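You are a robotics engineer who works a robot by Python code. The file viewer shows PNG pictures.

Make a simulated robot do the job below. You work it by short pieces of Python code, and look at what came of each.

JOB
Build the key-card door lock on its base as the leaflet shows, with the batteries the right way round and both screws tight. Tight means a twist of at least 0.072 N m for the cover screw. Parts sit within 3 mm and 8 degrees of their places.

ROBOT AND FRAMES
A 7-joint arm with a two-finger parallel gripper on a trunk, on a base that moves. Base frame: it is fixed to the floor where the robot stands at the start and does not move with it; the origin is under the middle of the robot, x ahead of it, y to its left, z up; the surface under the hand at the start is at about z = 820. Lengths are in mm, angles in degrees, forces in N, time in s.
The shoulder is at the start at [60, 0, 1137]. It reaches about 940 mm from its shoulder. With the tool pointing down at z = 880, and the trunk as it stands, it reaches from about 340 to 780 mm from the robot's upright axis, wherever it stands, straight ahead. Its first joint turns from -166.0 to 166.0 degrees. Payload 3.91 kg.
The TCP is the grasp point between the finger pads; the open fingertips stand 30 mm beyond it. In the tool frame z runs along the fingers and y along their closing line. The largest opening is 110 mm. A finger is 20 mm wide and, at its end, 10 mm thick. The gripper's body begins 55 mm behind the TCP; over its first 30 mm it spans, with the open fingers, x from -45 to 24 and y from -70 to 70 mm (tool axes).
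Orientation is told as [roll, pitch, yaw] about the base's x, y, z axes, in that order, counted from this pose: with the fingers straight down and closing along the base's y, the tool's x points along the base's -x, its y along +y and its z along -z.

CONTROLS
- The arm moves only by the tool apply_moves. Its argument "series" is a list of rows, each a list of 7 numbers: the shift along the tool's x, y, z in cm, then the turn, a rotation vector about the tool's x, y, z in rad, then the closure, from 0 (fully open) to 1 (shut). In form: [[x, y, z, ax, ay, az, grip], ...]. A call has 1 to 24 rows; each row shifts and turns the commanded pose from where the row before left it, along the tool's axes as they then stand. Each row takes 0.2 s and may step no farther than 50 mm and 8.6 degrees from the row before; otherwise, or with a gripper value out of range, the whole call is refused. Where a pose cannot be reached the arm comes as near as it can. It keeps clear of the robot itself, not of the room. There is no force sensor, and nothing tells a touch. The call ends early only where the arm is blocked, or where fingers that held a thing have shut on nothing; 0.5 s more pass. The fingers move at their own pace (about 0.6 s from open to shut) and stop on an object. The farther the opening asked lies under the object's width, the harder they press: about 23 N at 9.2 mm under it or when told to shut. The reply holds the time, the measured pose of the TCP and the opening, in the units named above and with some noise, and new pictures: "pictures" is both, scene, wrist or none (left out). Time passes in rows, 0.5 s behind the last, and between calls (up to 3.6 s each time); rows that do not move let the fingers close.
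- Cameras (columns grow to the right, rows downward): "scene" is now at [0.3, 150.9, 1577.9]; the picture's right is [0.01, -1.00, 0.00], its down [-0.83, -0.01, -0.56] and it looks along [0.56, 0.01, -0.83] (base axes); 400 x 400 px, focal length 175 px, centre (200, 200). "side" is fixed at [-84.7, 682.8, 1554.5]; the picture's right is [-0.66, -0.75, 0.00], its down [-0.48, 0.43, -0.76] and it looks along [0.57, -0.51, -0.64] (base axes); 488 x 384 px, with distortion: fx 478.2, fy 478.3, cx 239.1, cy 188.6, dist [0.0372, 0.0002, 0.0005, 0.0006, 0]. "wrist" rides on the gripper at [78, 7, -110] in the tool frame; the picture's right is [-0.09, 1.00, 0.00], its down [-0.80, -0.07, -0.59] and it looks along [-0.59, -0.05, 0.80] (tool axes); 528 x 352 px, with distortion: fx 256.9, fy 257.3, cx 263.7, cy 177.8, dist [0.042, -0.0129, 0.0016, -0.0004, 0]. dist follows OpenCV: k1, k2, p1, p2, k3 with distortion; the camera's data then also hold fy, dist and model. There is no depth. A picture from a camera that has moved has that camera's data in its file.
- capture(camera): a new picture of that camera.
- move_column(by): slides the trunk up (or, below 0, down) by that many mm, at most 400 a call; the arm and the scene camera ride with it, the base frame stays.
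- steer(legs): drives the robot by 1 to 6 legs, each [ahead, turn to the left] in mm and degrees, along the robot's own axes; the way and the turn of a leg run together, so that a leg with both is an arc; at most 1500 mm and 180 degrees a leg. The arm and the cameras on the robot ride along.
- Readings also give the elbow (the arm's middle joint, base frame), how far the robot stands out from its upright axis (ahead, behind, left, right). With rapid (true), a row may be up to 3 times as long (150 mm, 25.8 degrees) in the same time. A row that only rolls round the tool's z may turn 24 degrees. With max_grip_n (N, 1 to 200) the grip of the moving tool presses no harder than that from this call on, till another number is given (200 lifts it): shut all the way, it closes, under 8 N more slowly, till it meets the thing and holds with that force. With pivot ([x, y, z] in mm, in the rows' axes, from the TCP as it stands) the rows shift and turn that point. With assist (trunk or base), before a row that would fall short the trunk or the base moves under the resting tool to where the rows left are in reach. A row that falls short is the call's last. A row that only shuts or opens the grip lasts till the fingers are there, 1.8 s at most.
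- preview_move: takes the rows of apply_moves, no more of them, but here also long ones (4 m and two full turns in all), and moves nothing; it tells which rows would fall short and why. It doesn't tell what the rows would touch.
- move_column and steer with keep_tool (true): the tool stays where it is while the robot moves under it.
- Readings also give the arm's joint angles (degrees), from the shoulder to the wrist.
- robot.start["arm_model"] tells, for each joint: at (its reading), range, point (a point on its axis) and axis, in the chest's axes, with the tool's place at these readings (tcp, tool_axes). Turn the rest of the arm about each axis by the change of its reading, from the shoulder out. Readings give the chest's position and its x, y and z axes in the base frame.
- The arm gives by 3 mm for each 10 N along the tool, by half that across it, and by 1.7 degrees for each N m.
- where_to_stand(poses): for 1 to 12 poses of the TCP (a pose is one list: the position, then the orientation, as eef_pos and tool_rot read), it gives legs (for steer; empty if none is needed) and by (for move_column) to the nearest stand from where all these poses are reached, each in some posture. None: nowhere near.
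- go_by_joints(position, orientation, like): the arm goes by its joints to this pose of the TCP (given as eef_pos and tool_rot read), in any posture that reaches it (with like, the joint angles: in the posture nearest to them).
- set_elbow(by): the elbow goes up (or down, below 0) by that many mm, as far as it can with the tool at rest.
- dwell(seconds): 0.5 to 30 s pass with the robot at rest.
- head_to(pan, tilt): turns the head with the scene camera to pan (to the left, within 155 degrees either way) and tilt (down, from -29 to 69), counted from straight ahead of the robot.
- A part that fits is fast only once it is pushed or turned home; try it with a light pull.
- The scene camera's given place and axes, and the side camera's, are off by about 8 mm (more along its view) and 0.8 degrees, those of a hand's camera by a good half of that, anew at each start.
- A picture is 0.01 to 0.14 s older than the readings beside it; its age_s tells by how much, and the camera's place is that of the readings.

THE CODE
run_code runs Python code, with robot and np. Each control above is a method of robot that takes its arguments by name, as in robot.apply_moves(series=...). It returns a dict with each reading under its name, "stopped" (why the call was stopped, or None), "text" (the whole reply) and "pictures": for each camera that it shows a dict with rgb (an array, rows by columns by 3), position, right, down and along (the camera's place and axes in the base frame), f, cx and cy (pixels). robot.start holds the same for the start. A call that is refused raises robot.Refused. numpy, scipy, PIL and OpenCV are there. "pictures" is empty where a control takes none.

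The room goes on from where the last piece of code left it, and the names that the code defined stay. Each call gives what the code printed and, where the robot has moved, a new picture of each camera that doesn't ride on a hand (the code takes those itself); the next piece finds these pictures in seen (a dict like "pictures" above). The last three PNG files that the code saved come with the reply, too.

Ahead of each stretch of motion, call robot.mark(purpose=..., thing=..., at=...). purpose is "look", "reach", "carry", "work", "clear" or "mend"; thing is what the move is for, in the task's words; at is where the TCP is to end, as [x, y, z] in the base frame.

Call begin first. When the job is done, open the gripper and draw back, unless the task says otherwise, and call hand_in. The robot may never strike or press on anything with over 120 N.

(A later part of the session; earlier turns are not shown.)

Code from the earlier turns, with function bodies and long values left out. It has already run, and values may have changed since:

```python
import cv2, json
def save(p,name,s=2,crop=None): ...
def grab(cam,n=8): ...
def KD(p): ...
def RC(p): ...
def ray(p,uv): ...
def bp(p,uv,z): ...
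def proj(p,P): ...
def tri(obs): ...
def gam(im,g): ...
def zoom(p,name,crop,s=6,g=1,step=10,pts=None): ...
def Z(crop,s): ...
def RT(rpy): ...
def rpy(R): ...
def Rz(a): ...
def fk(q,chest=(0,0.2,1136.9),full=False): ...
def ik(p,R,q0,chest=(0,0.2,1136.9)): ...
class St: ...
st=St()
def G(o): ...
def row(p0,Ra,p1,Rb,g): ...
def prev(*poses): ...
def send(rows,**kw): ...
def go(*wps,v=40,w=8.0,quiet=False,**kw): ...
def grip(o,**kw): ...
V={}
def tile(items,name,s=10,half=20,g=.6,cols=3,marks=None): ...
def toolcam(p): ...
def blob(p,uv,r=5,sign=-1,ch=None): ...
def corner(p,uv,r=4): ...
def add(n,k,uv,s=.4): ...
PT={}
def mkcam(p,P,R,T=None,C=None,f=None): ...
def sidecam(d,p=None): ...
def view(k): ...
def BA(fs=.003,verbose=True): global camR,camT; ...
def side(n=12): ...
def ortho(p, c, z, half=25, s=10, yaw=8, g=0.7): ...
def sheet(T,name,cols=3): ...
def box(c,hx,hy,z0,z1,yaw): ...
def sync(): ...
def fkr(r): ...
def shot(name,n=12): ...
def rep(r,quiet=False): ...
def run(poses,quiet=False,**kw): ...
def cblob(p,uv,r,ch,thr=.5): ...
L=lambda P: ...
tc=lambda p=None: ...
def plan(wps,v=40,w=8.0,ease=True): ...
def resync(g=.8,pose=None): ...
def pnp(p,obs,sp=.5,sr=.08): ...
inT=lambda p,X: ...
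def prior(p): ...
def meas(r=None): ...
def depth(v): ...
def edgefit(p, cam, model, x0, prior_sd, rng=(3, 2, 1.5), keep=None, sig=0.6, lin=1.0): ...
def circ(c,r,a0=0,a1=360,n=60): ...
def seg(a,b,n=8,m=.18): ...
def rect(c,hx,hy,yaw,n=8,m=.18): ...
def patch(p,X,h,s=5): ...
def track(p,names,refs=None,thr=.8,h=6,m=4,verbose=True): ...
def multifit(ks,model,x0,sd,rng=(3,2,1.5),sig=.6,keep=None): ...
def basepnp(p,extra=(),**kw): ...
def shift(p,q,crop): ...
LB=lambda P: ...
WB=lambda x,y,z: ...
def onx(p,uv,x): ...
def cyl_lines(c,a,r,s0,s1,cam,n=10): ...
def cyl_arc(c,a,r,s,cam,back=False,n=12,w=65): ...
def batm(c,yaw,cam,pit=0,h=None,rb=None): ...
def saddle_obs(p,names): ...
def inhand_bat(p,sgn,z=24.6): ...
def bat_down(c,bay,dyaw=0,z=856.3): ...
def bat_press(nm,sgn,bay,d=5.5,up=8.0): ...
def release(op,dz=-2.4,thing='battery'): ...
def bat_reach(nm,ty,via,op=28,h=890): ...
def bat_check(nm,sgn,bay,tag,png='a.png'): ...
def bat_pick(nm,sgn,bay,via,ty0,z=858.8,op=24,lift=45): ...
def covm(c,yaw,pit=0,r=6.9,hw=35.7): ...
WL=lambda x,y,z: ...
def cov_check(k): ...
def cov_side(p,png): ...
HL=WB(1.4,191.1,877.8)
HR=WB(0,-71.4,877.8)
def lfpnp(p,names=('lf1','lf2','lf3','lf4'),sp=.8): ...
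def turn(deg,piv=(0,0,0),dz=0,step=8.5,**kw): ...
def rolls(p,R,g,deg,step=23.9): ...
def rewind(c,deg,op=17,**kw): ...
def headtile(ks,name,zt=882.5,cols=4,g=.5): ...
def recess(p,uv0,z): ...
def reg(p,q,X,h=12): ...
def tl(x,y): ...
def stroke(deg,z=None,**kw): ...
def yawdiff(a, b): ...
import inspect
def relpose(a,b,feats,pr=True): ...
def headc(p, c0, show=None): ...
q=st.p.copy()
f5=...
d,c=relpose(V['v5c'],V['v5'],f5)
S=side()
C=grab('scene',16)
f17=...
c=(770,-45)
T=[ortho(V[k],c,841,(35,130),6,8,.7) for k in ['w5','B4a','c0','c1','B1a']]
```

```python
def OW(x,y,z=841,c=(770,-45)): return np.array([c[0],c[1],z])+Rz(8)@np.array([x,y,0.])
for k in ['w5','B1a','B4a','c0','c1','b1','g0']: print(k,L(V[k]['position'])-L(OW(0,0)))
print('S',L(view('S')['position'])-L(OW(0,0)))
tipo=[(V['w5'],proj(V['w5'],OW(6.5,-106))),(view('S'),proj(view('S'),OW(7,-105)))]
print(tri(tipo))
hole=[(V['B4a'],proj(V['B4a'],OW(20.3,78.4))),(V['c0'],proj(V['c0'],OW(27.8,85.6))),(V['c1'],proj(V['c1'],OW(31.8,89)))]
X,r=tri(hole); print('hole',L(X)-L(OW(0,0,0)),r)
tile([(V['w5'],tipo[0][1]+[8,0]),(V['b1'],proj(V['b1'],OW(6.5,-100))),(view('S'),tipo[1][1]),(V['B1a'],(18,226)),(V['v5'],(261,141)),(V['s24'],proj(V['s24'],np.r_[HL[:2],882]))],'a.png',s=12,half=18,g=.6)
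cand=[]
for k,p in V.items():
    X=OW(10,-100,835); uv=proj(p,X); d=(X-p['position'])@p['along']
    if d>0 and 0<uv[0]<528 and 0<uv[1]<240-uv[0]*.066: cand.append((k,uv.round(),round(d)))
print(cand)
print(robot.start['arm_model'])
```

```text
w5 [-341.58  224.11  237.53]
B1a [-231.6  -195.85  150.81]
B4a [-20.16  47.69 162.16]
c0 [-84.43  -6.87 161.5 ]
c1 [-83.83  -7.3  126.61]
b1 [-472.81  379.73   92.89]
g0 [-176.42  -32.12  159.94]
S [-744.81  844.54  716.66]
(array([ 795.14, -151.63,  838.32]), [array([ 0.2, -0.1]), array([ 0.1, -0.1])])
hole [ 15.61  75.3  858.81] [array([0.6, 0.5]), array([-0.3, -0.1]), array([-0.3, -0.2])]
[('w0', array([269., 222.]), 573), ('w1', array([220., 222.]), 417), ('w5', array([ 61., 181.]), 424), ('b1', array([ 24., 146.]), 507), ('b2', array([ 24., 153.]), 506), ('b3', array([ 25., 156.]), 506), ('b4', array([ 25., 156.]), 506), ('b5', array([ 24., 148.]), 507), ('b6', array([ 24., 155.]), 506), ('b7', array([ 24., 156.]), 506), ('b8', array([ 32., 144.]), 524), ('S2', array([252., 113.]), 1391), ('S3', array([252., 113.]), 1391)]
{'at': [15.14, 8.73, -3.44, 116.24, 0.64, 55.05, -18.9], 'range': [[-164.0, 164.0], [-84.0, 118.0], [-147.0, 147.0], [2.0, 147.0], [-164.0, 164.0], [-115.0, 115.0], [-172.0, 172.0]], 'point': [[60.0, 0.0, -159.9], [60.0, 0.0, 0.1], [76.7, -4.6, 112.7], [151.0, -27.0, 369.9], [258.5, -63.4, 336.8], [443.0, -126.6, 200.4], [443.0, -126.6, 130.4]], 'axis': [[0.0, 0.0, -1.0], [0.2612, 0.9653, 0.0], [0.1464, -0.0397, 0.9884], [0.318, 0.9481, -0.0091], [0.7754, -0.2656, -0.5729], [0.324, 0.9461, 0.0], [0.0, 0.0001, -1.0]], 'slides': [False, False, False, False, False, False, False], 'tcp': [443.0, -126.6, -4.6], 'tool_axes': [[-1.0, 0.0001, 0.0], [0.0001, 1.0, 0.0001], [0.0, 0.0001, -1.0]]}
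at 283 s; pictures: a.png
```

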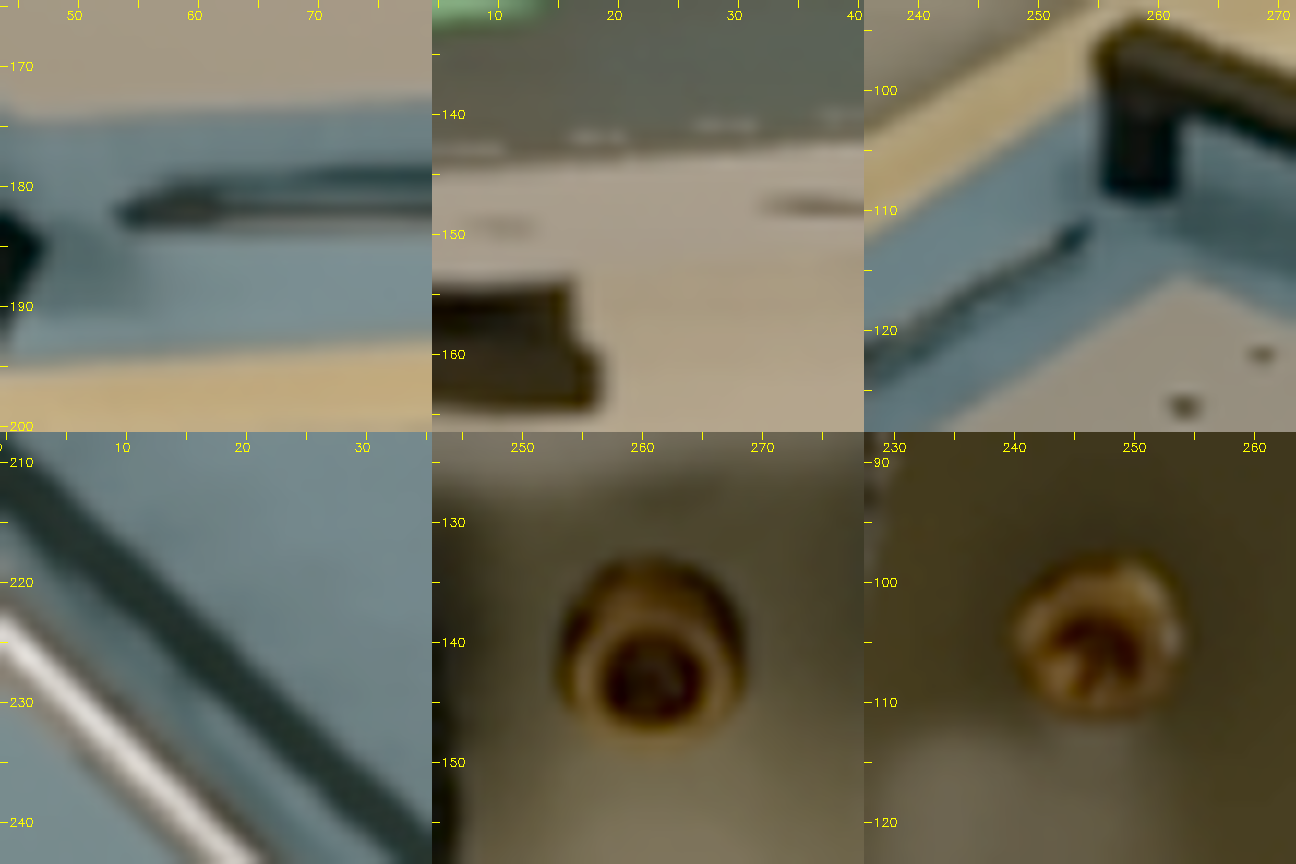

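```python
SA=OW(13,48,843.3); ST=OW(12.5,-112,836); sd=(ST-SA)/np.linalg.norm(ST-SA)
BETA=57
def SR(d,h,b=None):
    b=np.radians(BETA if b is None else b); d=np.array(d,float); h=np.array(h,float); h=h-d*(h@d); h/=np.linalg.norm(h)
    z=np.cos(b)*d+np.sin(b)*h; x=-np.sin(b)*d+np.cos(b)*h; return np.c_[x,np.cross(z,x),z]
RG=SR(sd,[0,0,-1]); PG=SA-19*RG[:,2]; print(SA,ST,PG,rpy(RG),'lowest finger corner',(PG+RG@[10,0,29.7])[2],'cam',L(PG+RG@[78,7,-110]))
TT=RG.T@(ST-PG); print('tip in tool',TT,proj(tc(),TT))
def SP(T,az):
    R=SR([0,0,-1],[np.cos(np.radians(az)),np.sin(np.radians(az)),0]); return (np.array(T,float)-R@TT,R)
print(HL,HR)
SRt=np.array([408.4,208.3,880.]); SLt=np.r_[HL[:2],880.]
pre=[([420,190,960],RT([0,0,15])),(PG-RG[:,2]*70,RG),(PG,RG),(PG+[0,0,60],RG)]
print(prev(*pre))
print(prev(*pre,SP(SRt+[80,-100,60],120),SP(SRt,150),SP(SRt,180),SP(SRt,200),SP(SRt,160),SP(SRt,120),SP(SRt,80),SP(SRt,60),SP(SRt,40)))
print(prev(*pre,SP(SRt+[80,-100,60],120),SP(SLt,150),SP(SLt,180),SP(SLt,200),SP(SLt,160),SP(SLt,120),SP(SLt,80),SP(SLt,60),SP(SLt,40),SP(SLt,20)))
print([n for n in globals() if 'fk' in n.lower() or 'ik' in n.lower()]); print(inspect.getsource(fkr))
for n in ['lf1','lf2','lf3','lf4']: print(n,L(PT[n]))
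```

```text
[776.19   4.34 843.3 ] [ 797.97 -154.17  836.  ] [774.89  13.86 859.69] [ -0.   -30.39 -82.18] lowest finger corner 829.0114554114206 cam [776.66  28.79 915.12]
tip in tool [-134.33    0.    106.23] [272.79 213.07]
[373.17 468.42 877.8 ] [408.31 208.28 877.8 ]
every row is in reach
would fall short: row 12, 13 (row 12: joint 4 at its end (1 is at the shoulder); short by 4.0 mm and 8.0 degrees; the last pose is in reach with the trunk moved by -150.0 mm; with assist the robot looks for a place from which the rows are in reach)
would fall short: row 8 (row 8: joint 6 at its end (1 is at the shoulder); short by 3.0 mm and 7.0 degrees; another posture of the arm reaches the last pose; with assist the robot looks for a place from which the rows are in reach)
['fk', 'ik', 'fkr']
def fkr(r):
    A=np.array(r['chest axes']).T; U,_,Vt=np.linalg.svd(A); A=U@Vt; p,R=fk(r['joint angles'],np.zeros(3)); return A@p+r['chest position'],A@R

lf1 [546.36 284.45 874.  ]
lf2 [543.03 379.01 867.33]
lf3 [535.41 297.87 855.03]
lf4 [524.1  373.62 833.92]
at 283 s; pictures: scene, side
```

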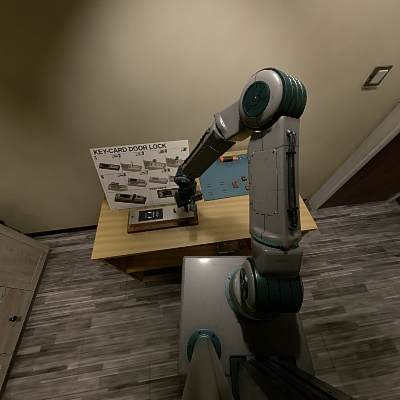

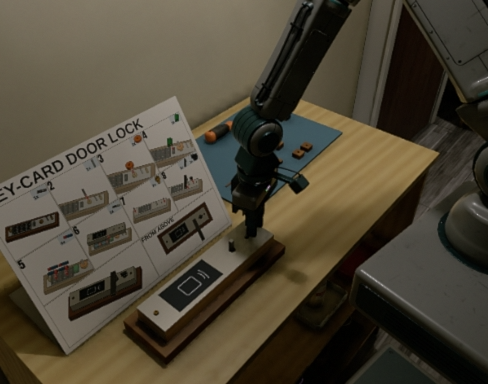

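```python
BETA=55.5
RG=SR(sd,[0,0,-1]); PG=SA-19*RG[:,2]; TT=RG.T@(ST-PG); dT=RG.T@sd; nT=np.array([-dT[2],0,dT[0]])
print('tip',proj(tc(),TT),'+25',proj(tc(),TT+25*dT),'flange',proj(tc(),np.array([0,0,19])+52*dT+13.7*nT),'low corner',(PG+RG@[10,0,29.7])[2])
pre=[([420,190,960],RT([0,0,15])),(PG-RG[:,2]*70,RG),(PG,RG),(PG+[0,0,60],RG)]
print(prev(*pre,SP(SRt+[80,-100,60],120),*[SP(SRt,a) for a in (175,140,110,90,80,75,70,65,60)]))
print(prev(*pre,SP(SRt+[80,-100,60],120),SP(SRt,170),SP(SRt,80),*[SP(SLt,a) for a in (170,140,110,90,70,60,50,40,30,20)]))
def headtop(p,X,half=5.5,s=30):
    a=(half-(np.arange(int(2*half*s))+.5)/s); A,B=np.meshgrid(a,a,indexing='ij'); uv=proj(p,np.stack([A,B,A*0],-1).reshape(-1,3)+X).reshape(len(a),len(a),2).astype(np.float32)
    g=p['rgb'].astype(np.float32).mean(2); g=g+1.2*(g-cv2.GaussianBlur(g,(0,0),1)); im=cv2.remap(g,uv[...,0],uv[...,1],cv2.INTER_LANCZOS4); m=A**2+B**2<2.6**2; lo,hi=np.percentile(im[m],[0,99])
    return cv2.cvtColor((np.clip((im-lo)/(hi-lo),0,1)**.7*255).astype(np.uint8),cv2.COLOR_GRAY2RGB)
sheet([headtop(V['s24'],bp(V['s24'],(246.3,106.3),882)),headtop(V['s22'],bp(V['s22'],(261.5,143),882)),headtop(V['v4'],bp(V['v4'],(261.7,142.7),882)),headtop(V['v5'],bp(V['v5'],(260.9,143.1),882))],'a.png',4)
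tile([(V[k],uv) for k,uv in [('t0',proj(V['t0'],np.array([575.8,-133.9,846.]))),('g0',(319,18)),('w2',(197,44)),('w2',(254,35))]],'b.png',s=12,half=18,cols=4,g=.8)
```

```text
tip [272.55 209.4 ] +25 [273.33 213.53] flange [268.03 197.84] low corner 828.932228403828
would fall short: row 14 (row 14: joint 4 at its end (1 is at the shoulder); short by 4.0 mm and 7.0 degrees; the last pose is in reach with the trunk moved by -100.0 mm; with assist the robot looks for a place from which the rows are in reach)
every row is in reach
at 283 s; pictures: scene, side, a.png, b.png
```

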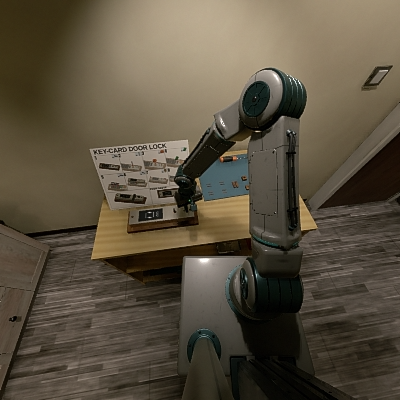

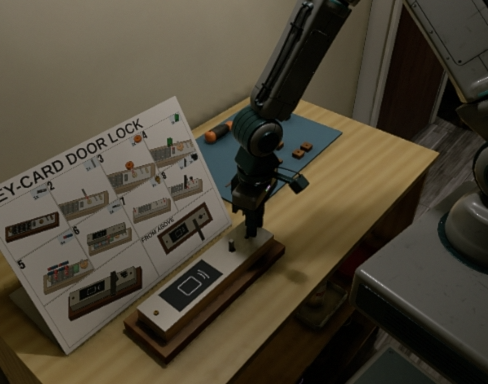

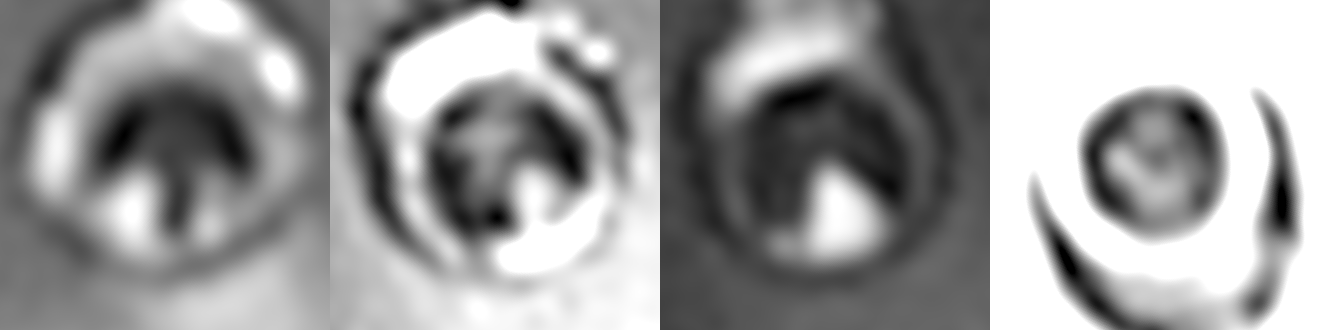

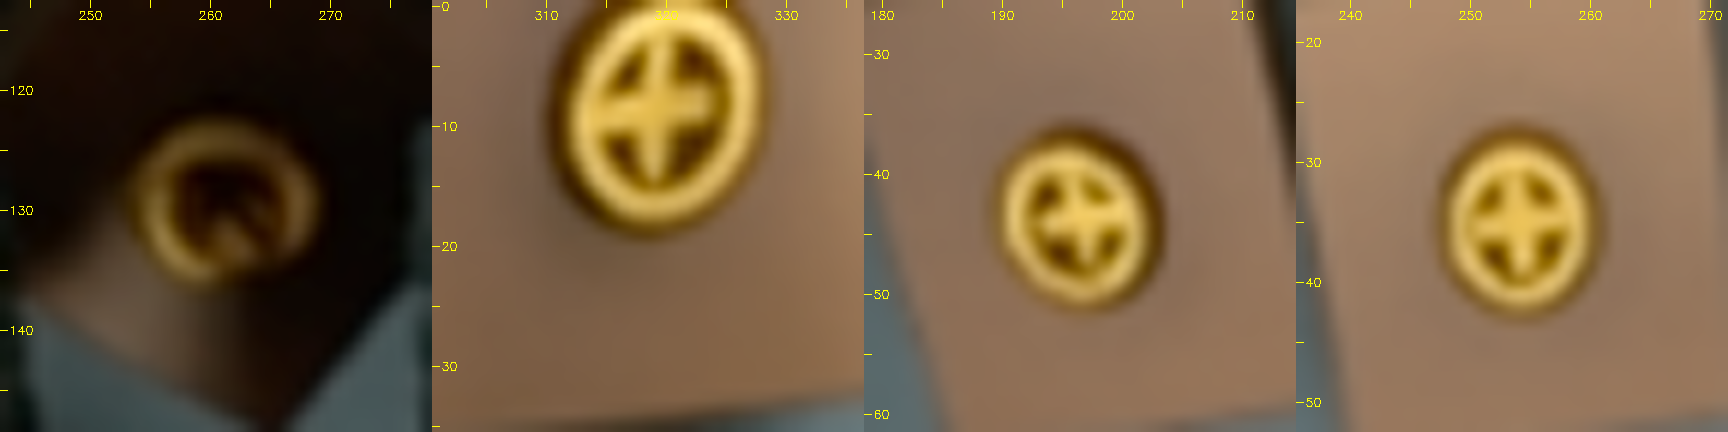

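```python
robot.mark(purpose='clear',thing='screw',at=[456.,186.,950.])
go(([408.5,208,924],[0,0,19],None,14),([456,186,950],[0,0,-22],30))
shot('x0',16)
p=V['x0']; uv=proj(p,np.array([408.4,208.3,882])); print(uv)
tile([(p,uv,[uv])],'b.png',s=14,half=16,cols=1,g=.8); save(gam(p['rgb'],.7),'a.png',2)
```

```text
t 285.3 cmd [456. 186. 950.] [  0.   0. -22.] | eef err [ 0.4  1.4 -0.6] fk err [-0.16  0.89  0.79] rot err [-0.22 -0.27  0.04] | open 30.0 q [1.5, 36.2, 33.1, 118.7, -35.1, 34.8, 78.2] chest [-0.3, 0.0, 1137.5]
[256.46  25.49]
at 285 s; pictures: scene, side, b.png, a.png
```

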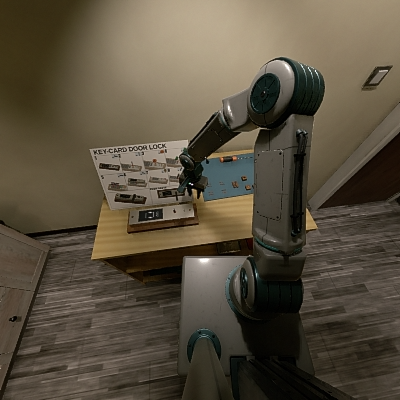

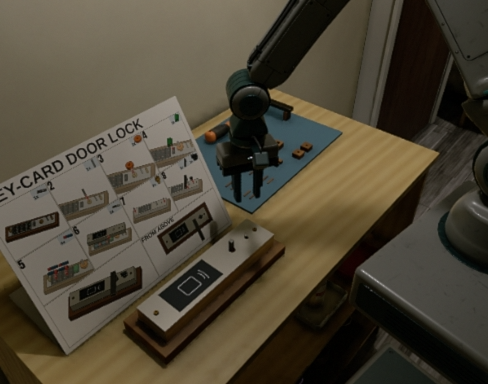

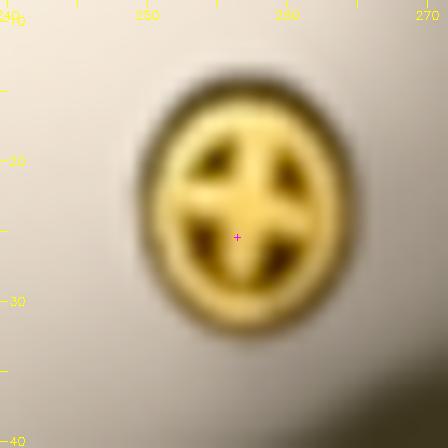

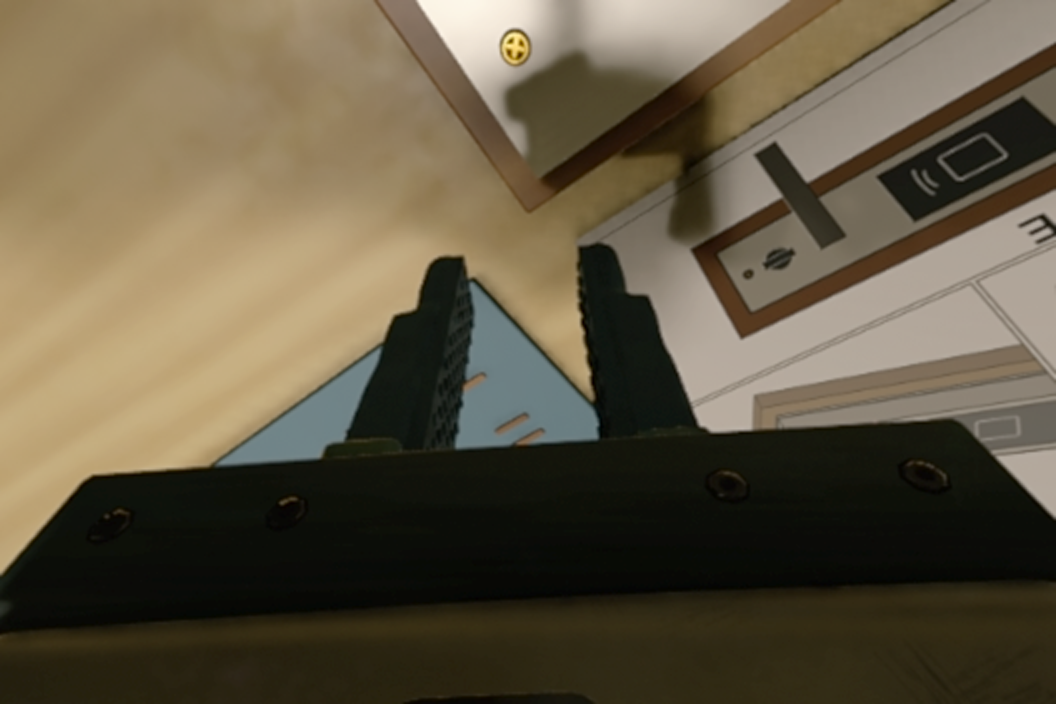

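```python
def phase(p,uv,z=882,pr=True):
    g=p['rgb'].astype(np.float32); g=g[...,0]*.5+g[...,1]*.5; X=bp(p,uv,z); th=np.radians(np.arange(0,360,6.))
    def ring(c,rs): 
        P=np.array([c+r*np.c_[np.cos(th),np.sin(th),th*0] for r in rs]); U=proj(p,P.reshape(-1,3)).reshape(len(rs),-1,2).astype(np.float32); return cv2.remap(g,U[...,0],U[...,1],cv2.INTER_LANCZOS4)
    best=max(((abs((ring(X+[dx,dy,0],[1.5,1.9,2.3])*np.exp(4j*th)).mean()),dx,dy) for dx in np.arange(-1,1.01,.2) for dy in np.arange(-1,1.01,.2)))
    c=X+[best[1],best[2],0]; r=ring(c,[1.5,1.9,2.3]); h=(r*np.exp(4j*th)).mean(); ph=np.degrees(np.angle(h))/4%90
    if pr: print('bright arms at',round(ph,1),'amp',round(abs(h),1),'mean',r.mean().round(),'centre',c)
    return ph,c
phase(V['x0'],(257.3,23.5)); phase(V['s24'],(246.3,106.3)); 
for k in ['u8','v0','v1','v2','v3','v4']: print(k,end=' '); phase(V[k],(261.7,143.8 if k in('u8','v0') else 142.7))
robot.mark(purpose='reach',thing='screwdriver',at=[float(x) for x in PG])
go(([560,50,975],[0,0,-50],50),([700,20,955],[0,-20,-75],56),(PG-RG[:,2]*42+[0,0,6],RG,56))
shot('x1',16); p=V['x1']
def cyl(p,A,d,prof):
    o=[[],[]]
    for s,r in prof:
        X=A+d*s; v=X-p['position']; v=v-d*(v@d); D=np.linalg.norm(v); v/=D; n=np.cross(d,v)
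        for i,sg in enumerate((1,-1)): o[i].append(proj(p,X+r*(sg*n*np.sqrt(1-(r/D)**2)-v*r/D)))
    return o
PROF=[(-30,16.6),(10,16.6),(43,13),(52,13.7)]
tile([(p,(264,130),[proj(p,ST),proj(p,SA)],cyl(p,SA,sd,PROF))],'a.png',s=4,half=125,cols=1,g=.7)
```

```text
bright arms at 52.0 amp 33.6 mean 144.0 centre [407.77 209.17 882.  ]
bright arms at 44.3 amp 2.5 mean 19.0 centre [373.27 467.81 882.  ]
u8 bright arms at 1.5 amp 2.7 mean 11.0 centre [407.25 208.67 882.  ]
v0 bright arms at 4.6 amp 2.4 mean 13.0 centre [407.9  207.59 882.  ]
v1 bright arms at 26.5 amp 3.6 mean 17.0 centre [407.48 209.17 882.  ]
v2 bright arms at 83.1 amp 1.8 mean 18.0 centre [407.58 208.52 882.  ]
v3 bright arms at 1.9 amp 3.0 mean 16.0 centre [409.71 207.2  882.  ]
v4 bright arms at 86.8 amp 3.2 mean 16.0 centre [409.45 207.1  882.  ]
t 288.4 cmd [771.81  36.27 901.09] [  0.   -31.89 -82.18] | eef err [1.09 0.43 4.21] fk err [0.12 0.64 3.54] rot err [-0.16 -0.14  0.11] | open 56.0 q [-10.7, 76.2, 3.2, 38.7, -37.3, 71.5, 107.8] chest [-0.2, 0.1, 1137.2]
at 288 s; pictures: scene, side, a.png
```

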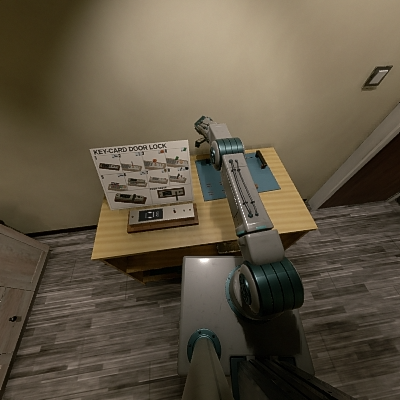

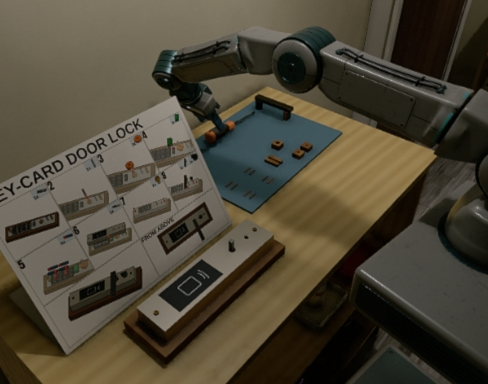

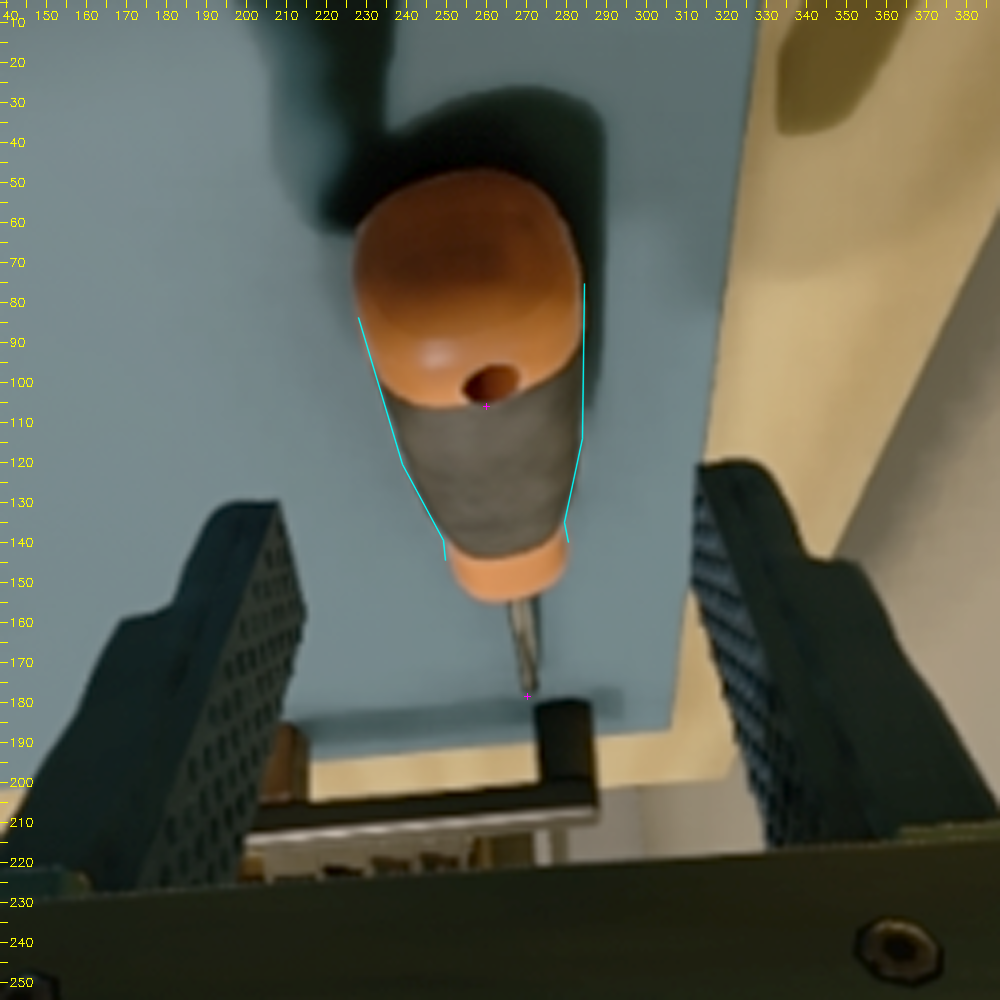

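```python
resync(.85,(V['x1']['P'],V['x1']['R']))
go((PG+[0.3,0,0.8],RG,48,20))
shot('x2',16); p=V['x2']; print(p['P']-PG)
tile([(p,(264,150),[proj(p,ST),proj(p,SA)],cyl(p,SA,sd,PROF))],'a.png',s=5,half=90,cols=1,g=.7)
```

```text
t 289.6 cmd [775.13  14.29 860.23] [  0.   -31.89 -82.18] | eef err [ 0.67 -0.29 -0.73] fk err [-0.31  0.14 -0.14] rot err [-0.16 -0.11  0.13] | open 48.0 q [-9.2, 81.1, 2.4, 35.9, -37.3, 68.7, 107.3] chest [-0.3, -0.1, 1137.3]
[ 0.41 -0.04  0.45]
at 290 s; pictures: scene, side, a.png
```

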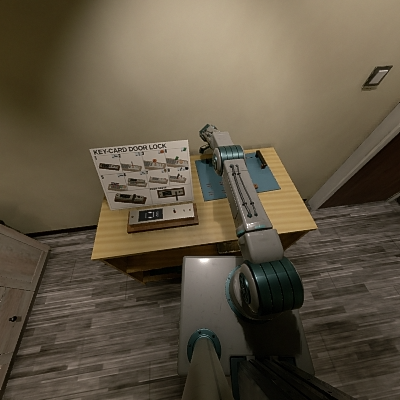

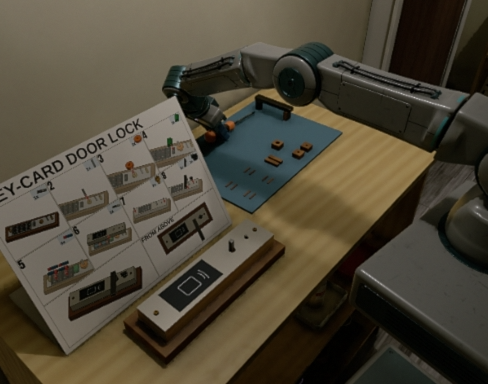

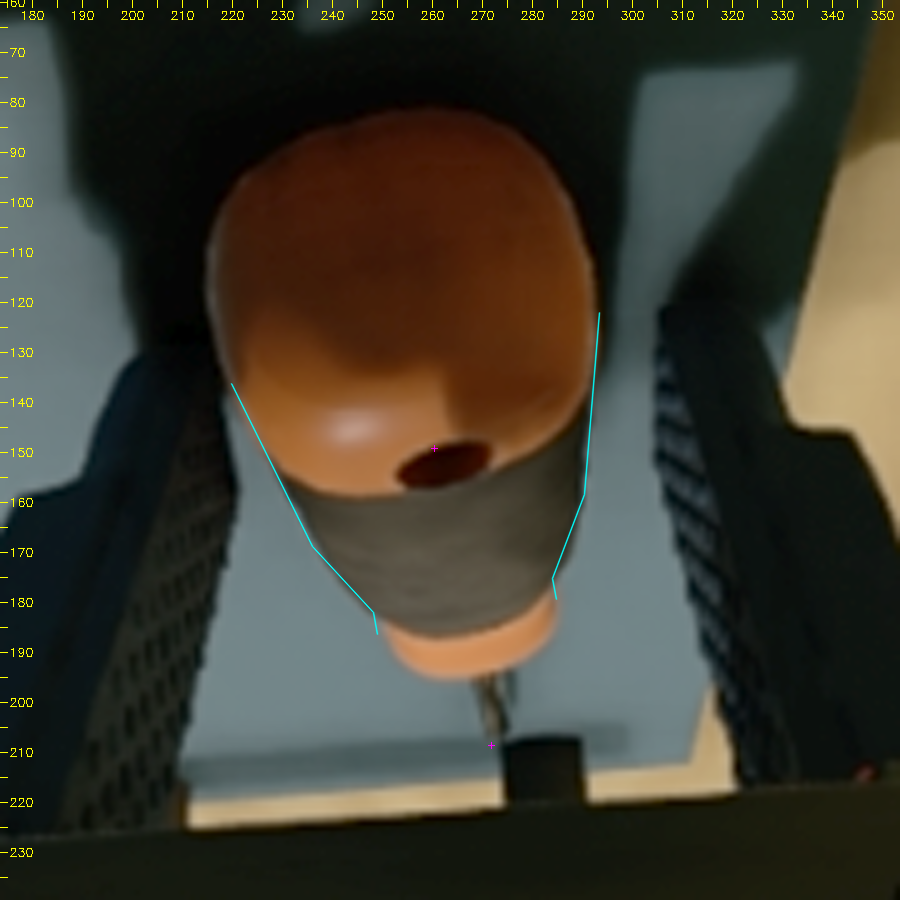

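```python
grip(0,max_grip_n=200); shot('x3',16)
PUT=(st.p.copy(),st.R.copy())
robot.mark(purpose='carry',thing='screwdriver',at=[float(x) for x in SP(SRt+[0,0,20],150)[0]])
R1=SR(sd+[0,0,-.15],[0,0,-1])
go((st.p+[-2,-1,18],None,None,14),(st.p+[-35,-20,85],R1,None,30))
shot('x4',16)
tile([(V[k],(264,150),[proj(tc(),TT)]) for k in ('x3','x4')],'a.png',s=5,half=85,cols=2,g=.7)
save(gam(V['x4']['rgb'],.7),'b.png',2)
```

```text
t 290.1 cmd [775.13  14.29 860.23] [  0.   -31.89 -82.18] | eef err [-0.73 -0.59 -0.63] fk err [-0.64 -0.84 -1.74] rot err [-0.13 -0.06  0.03] | open 32.8 q [-9.1, 81.3, 2.4, 35.7, -37.2, 68.8, 107.3] chest [-0.2, 0.0, 1137.3]
t 291.8 cmd [740.13  -5.71 945.23] [  0.   -23.22 -82.18] | eef err [-0.23  0.91 -1.03] fk err [-1.25  0.18 -0.9 ] rot err [ 0.05 -0.07  0.04] | open 32.8 q [-2.3, 62.3, 8.6, 59.3, -35.1, 62.8, 106.0] chest [-0.1, -0.1, 1137.7]
at 292 s; pictures: scene, side, a.png, b.png
```

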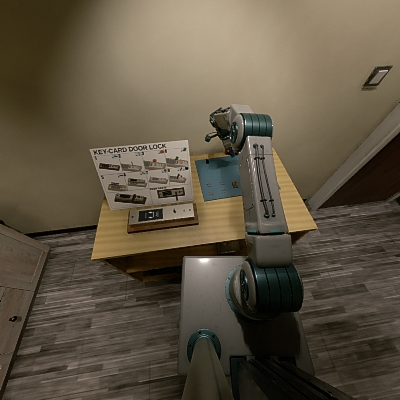

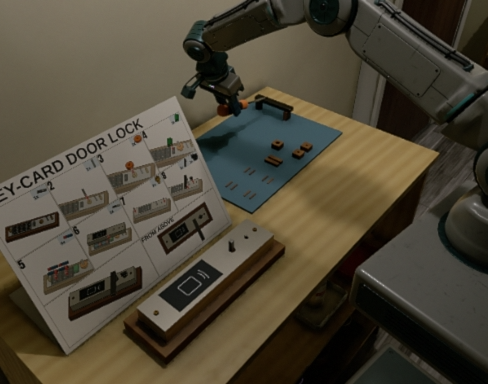

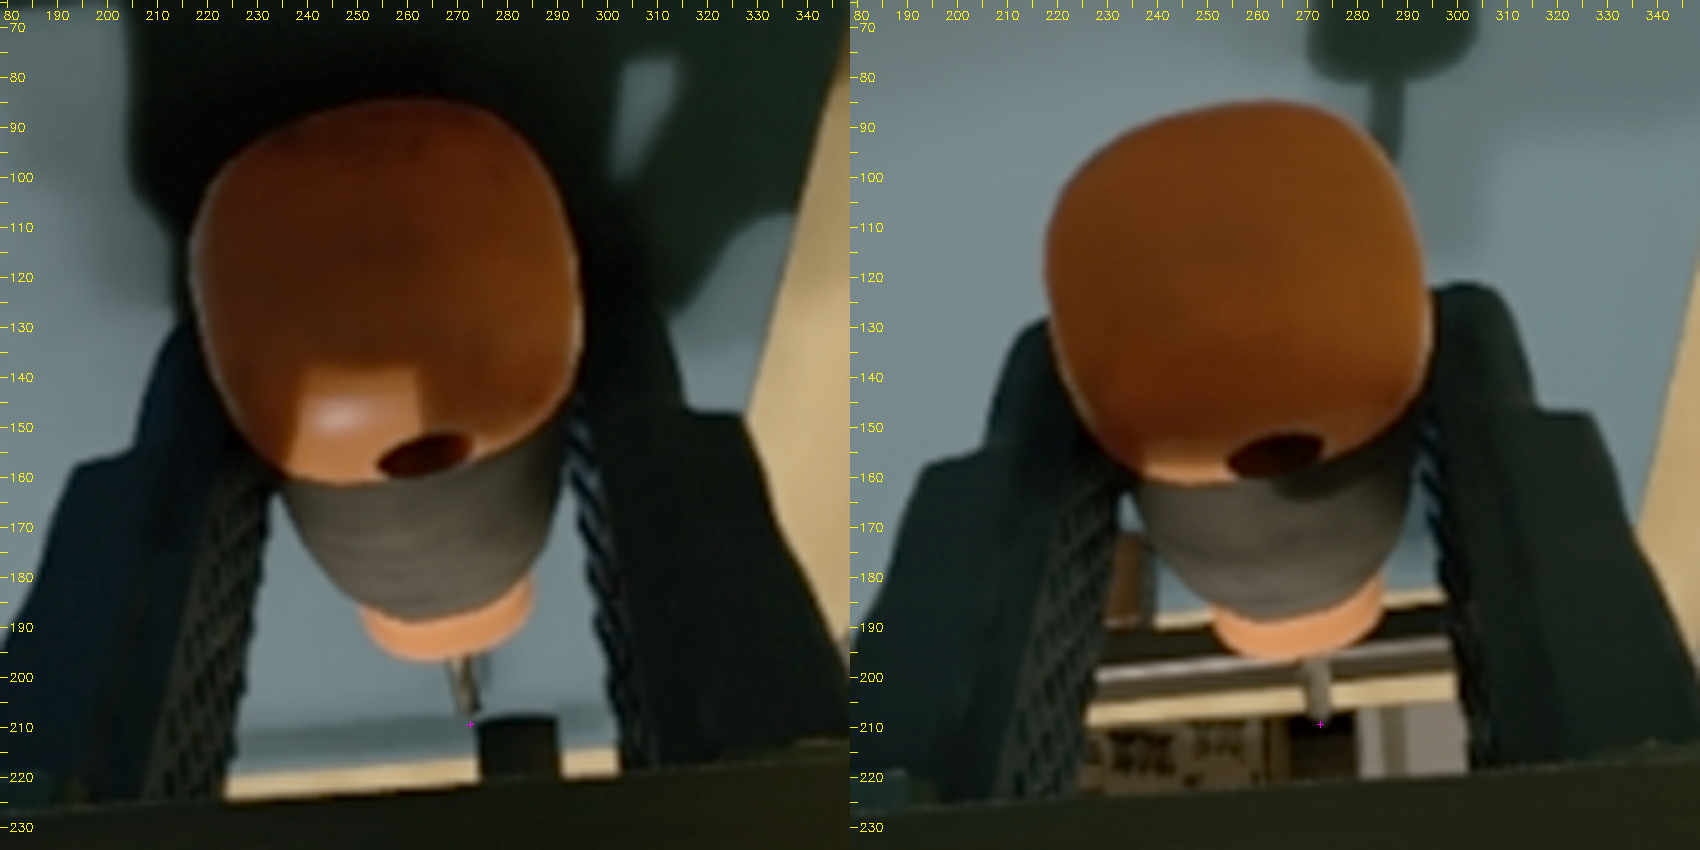

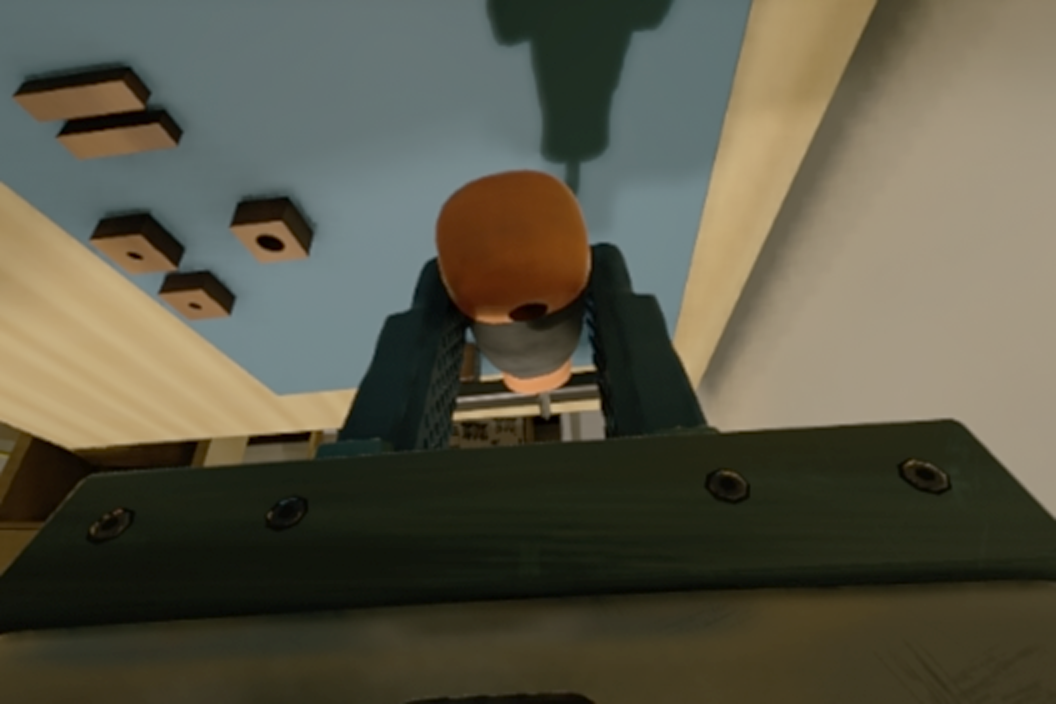

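```python
ym=Rz(8)@np.array([0,-1,0.]); dm=ym*np.cos(np.radians(52))+np.array([0,0,-np.sin(np.radians(52))]); Rm=SR(dm,[0,0,-1])
SRt=np.array([408.2,208.5,882.])
W=[(np.array([610,0,1045.]),Rm),SP([470,135,920],128),SP(SRt+[0,0,16],142)]
print(prev(*W))
P=plan([(a,b,None) for a,b in W],30,6.5); print(np.array([q+R@TT for q,R,g in P]).round())
run(P); shot('x5',16); V['S4']=side(16); C=grab('scene',12)
p=V['x5']; tipw=p['P']+p['R']@TT; print('tip',tipw)
tile([(p,(268,195),[proj(tc(),TT),proj(p,SRt)]),(V['S4'],proj(V['S4'],SRt+[0,0,20]),[proj(V['S4'],SRt),proj(V['S4'],tipw)])],'a.png',s=12,half=30,cols=2,g=.6)
save(gam(p['rgb'],.7),'b.png',2)
```

```text
every row is in reach
[[ 752. -165.  895.]
 [ 731. -157.  893.]
 [ 710. -147.  892.]
 [ 689. -136.  892.]
 [ 667. -123.  894.]
 [ 645. -108.  896.]
 [ 623.  -92.  901.]
 [ 607.  -64.  899.]
 [ 590.  -36.  899.]
 [ 573.   -8.  900.]
 [ 554.   21.  901.]
 [ 534.   50.  904.]
 [ 514.   78.  908.]
 [ 492.  107.  914.]
 [ 470.  135.  920.]
 [ 452.  156.  914.]
 [ 434.  178.  907.]
 [ 416.  199.  901.]
 [ 408.  208.  898.]]
t 296.0 cmd [ 420.54  198.86 1068.93] [ -0.   55.5 -38. ] | eef err [-0.14  0.74 -2.53] fk err [-0.78  0.1  -1.36] rot err [-0.02 -0.1  -0.04] | open 32.8 q [29.2, 50.4, 57.1, 105.1, 8.3, 71.5, 60.0] chest [-0.4, -0.1, 1137.8]
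tip [408.09 208.91 896.17]
at 296 s; pictures: scene, side, a.png, b.png
```

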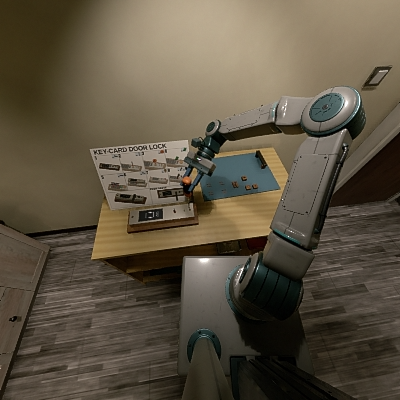

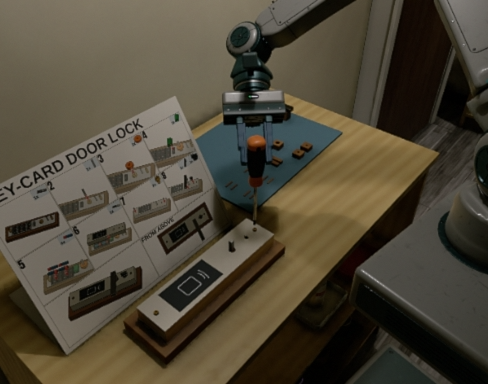

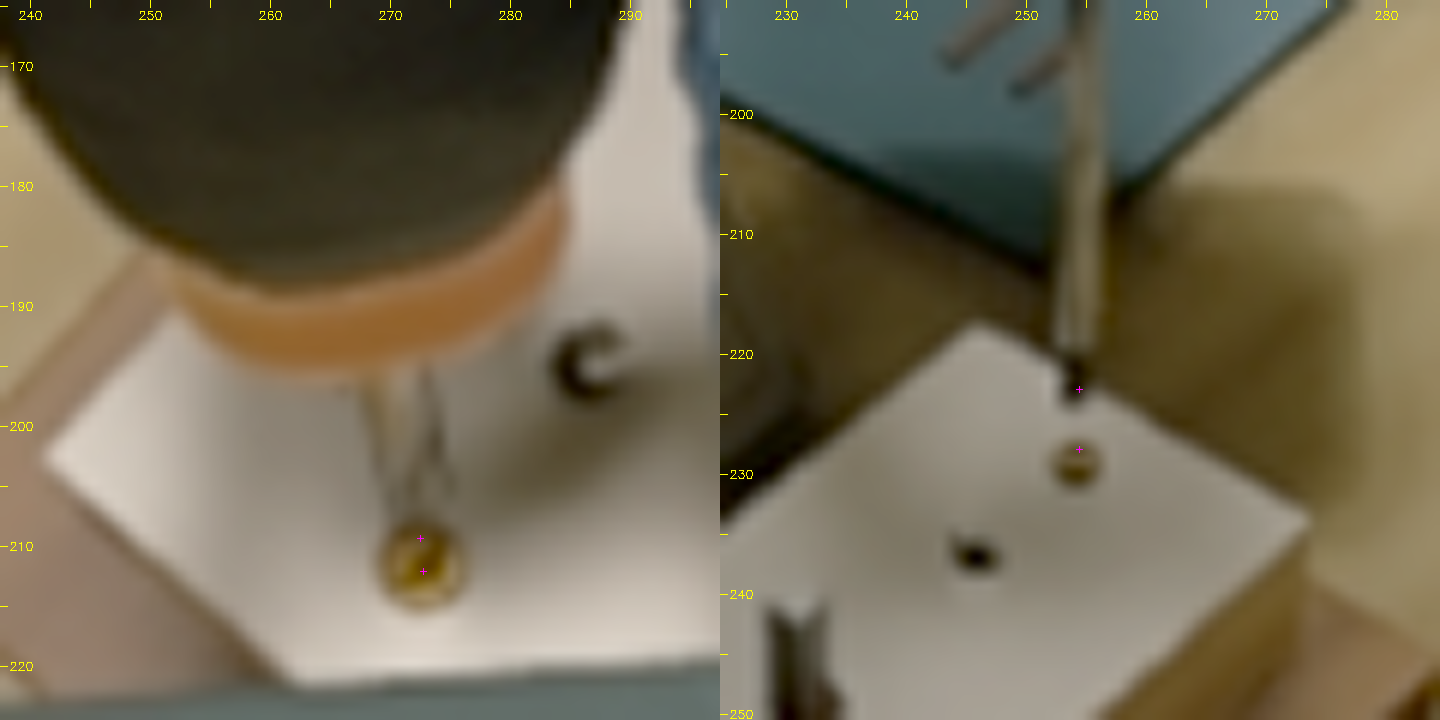

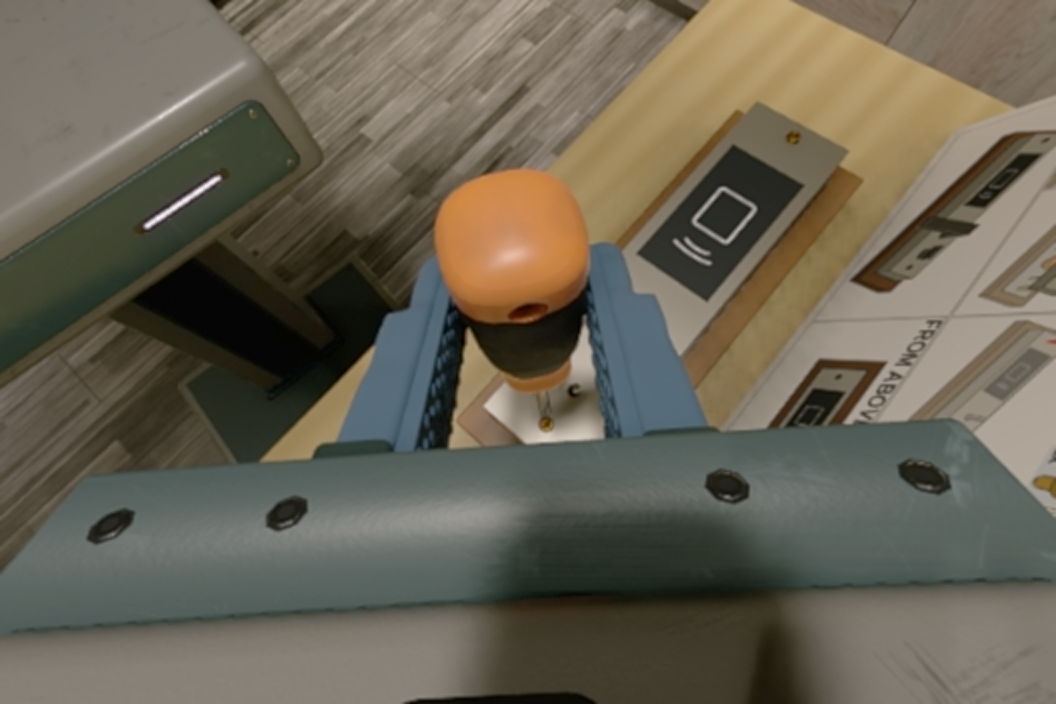

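```python
def shaftov(TT_,dT_=None):
    dT_=dT if dT_ is None else dT_; c=tc(); o=cyl(c,TT_,dT_,[(-70,3),(-14,3),(-4,2.7),(0,.7)]); th=np.linspace(0,2*np.pi,20)
    return o+[proj(c,TT_-14*dT_+3*(np.outer(np.cos(th),nT)+np.outer(np.sin(th),[0,1,0])))]
tile([(V[k],(272,205),[proj(tc(),TT)]) for k in ('x2','x3','x4','x5')]+[(V[k],(272,205),None,shaftov(TT)) for k in ('x4','x5')]+[(V['x1'],(270,172),[proj(V['x1'],ST)]),(V['S4'],(254,222))],'a.png',s=18,half=12,cols=4,g=.6)
print(shift(V['x3'],V['x4'],(245,175,290,195)),shift(V['x4'],V['x5'],(250,146,278,164)),shift(V['x2'],V['x3'],(248,142,278,162)),shift(V['x2'],V['x3'],(250,178,284,194)))
zoom(V['S4'],'b.png',(225,125,285,245),8,.6,10,pts=[proj(V['S4'],p['P']+p['R']@(TT-s*dT)) for s in (0,14,50,97,203)])
```

```text
[-0.48 -0.95] [-4.63  0.52] [0.93 3.08] [0.58 1.65]
at 296 s; pictures: a.png, b.png
```

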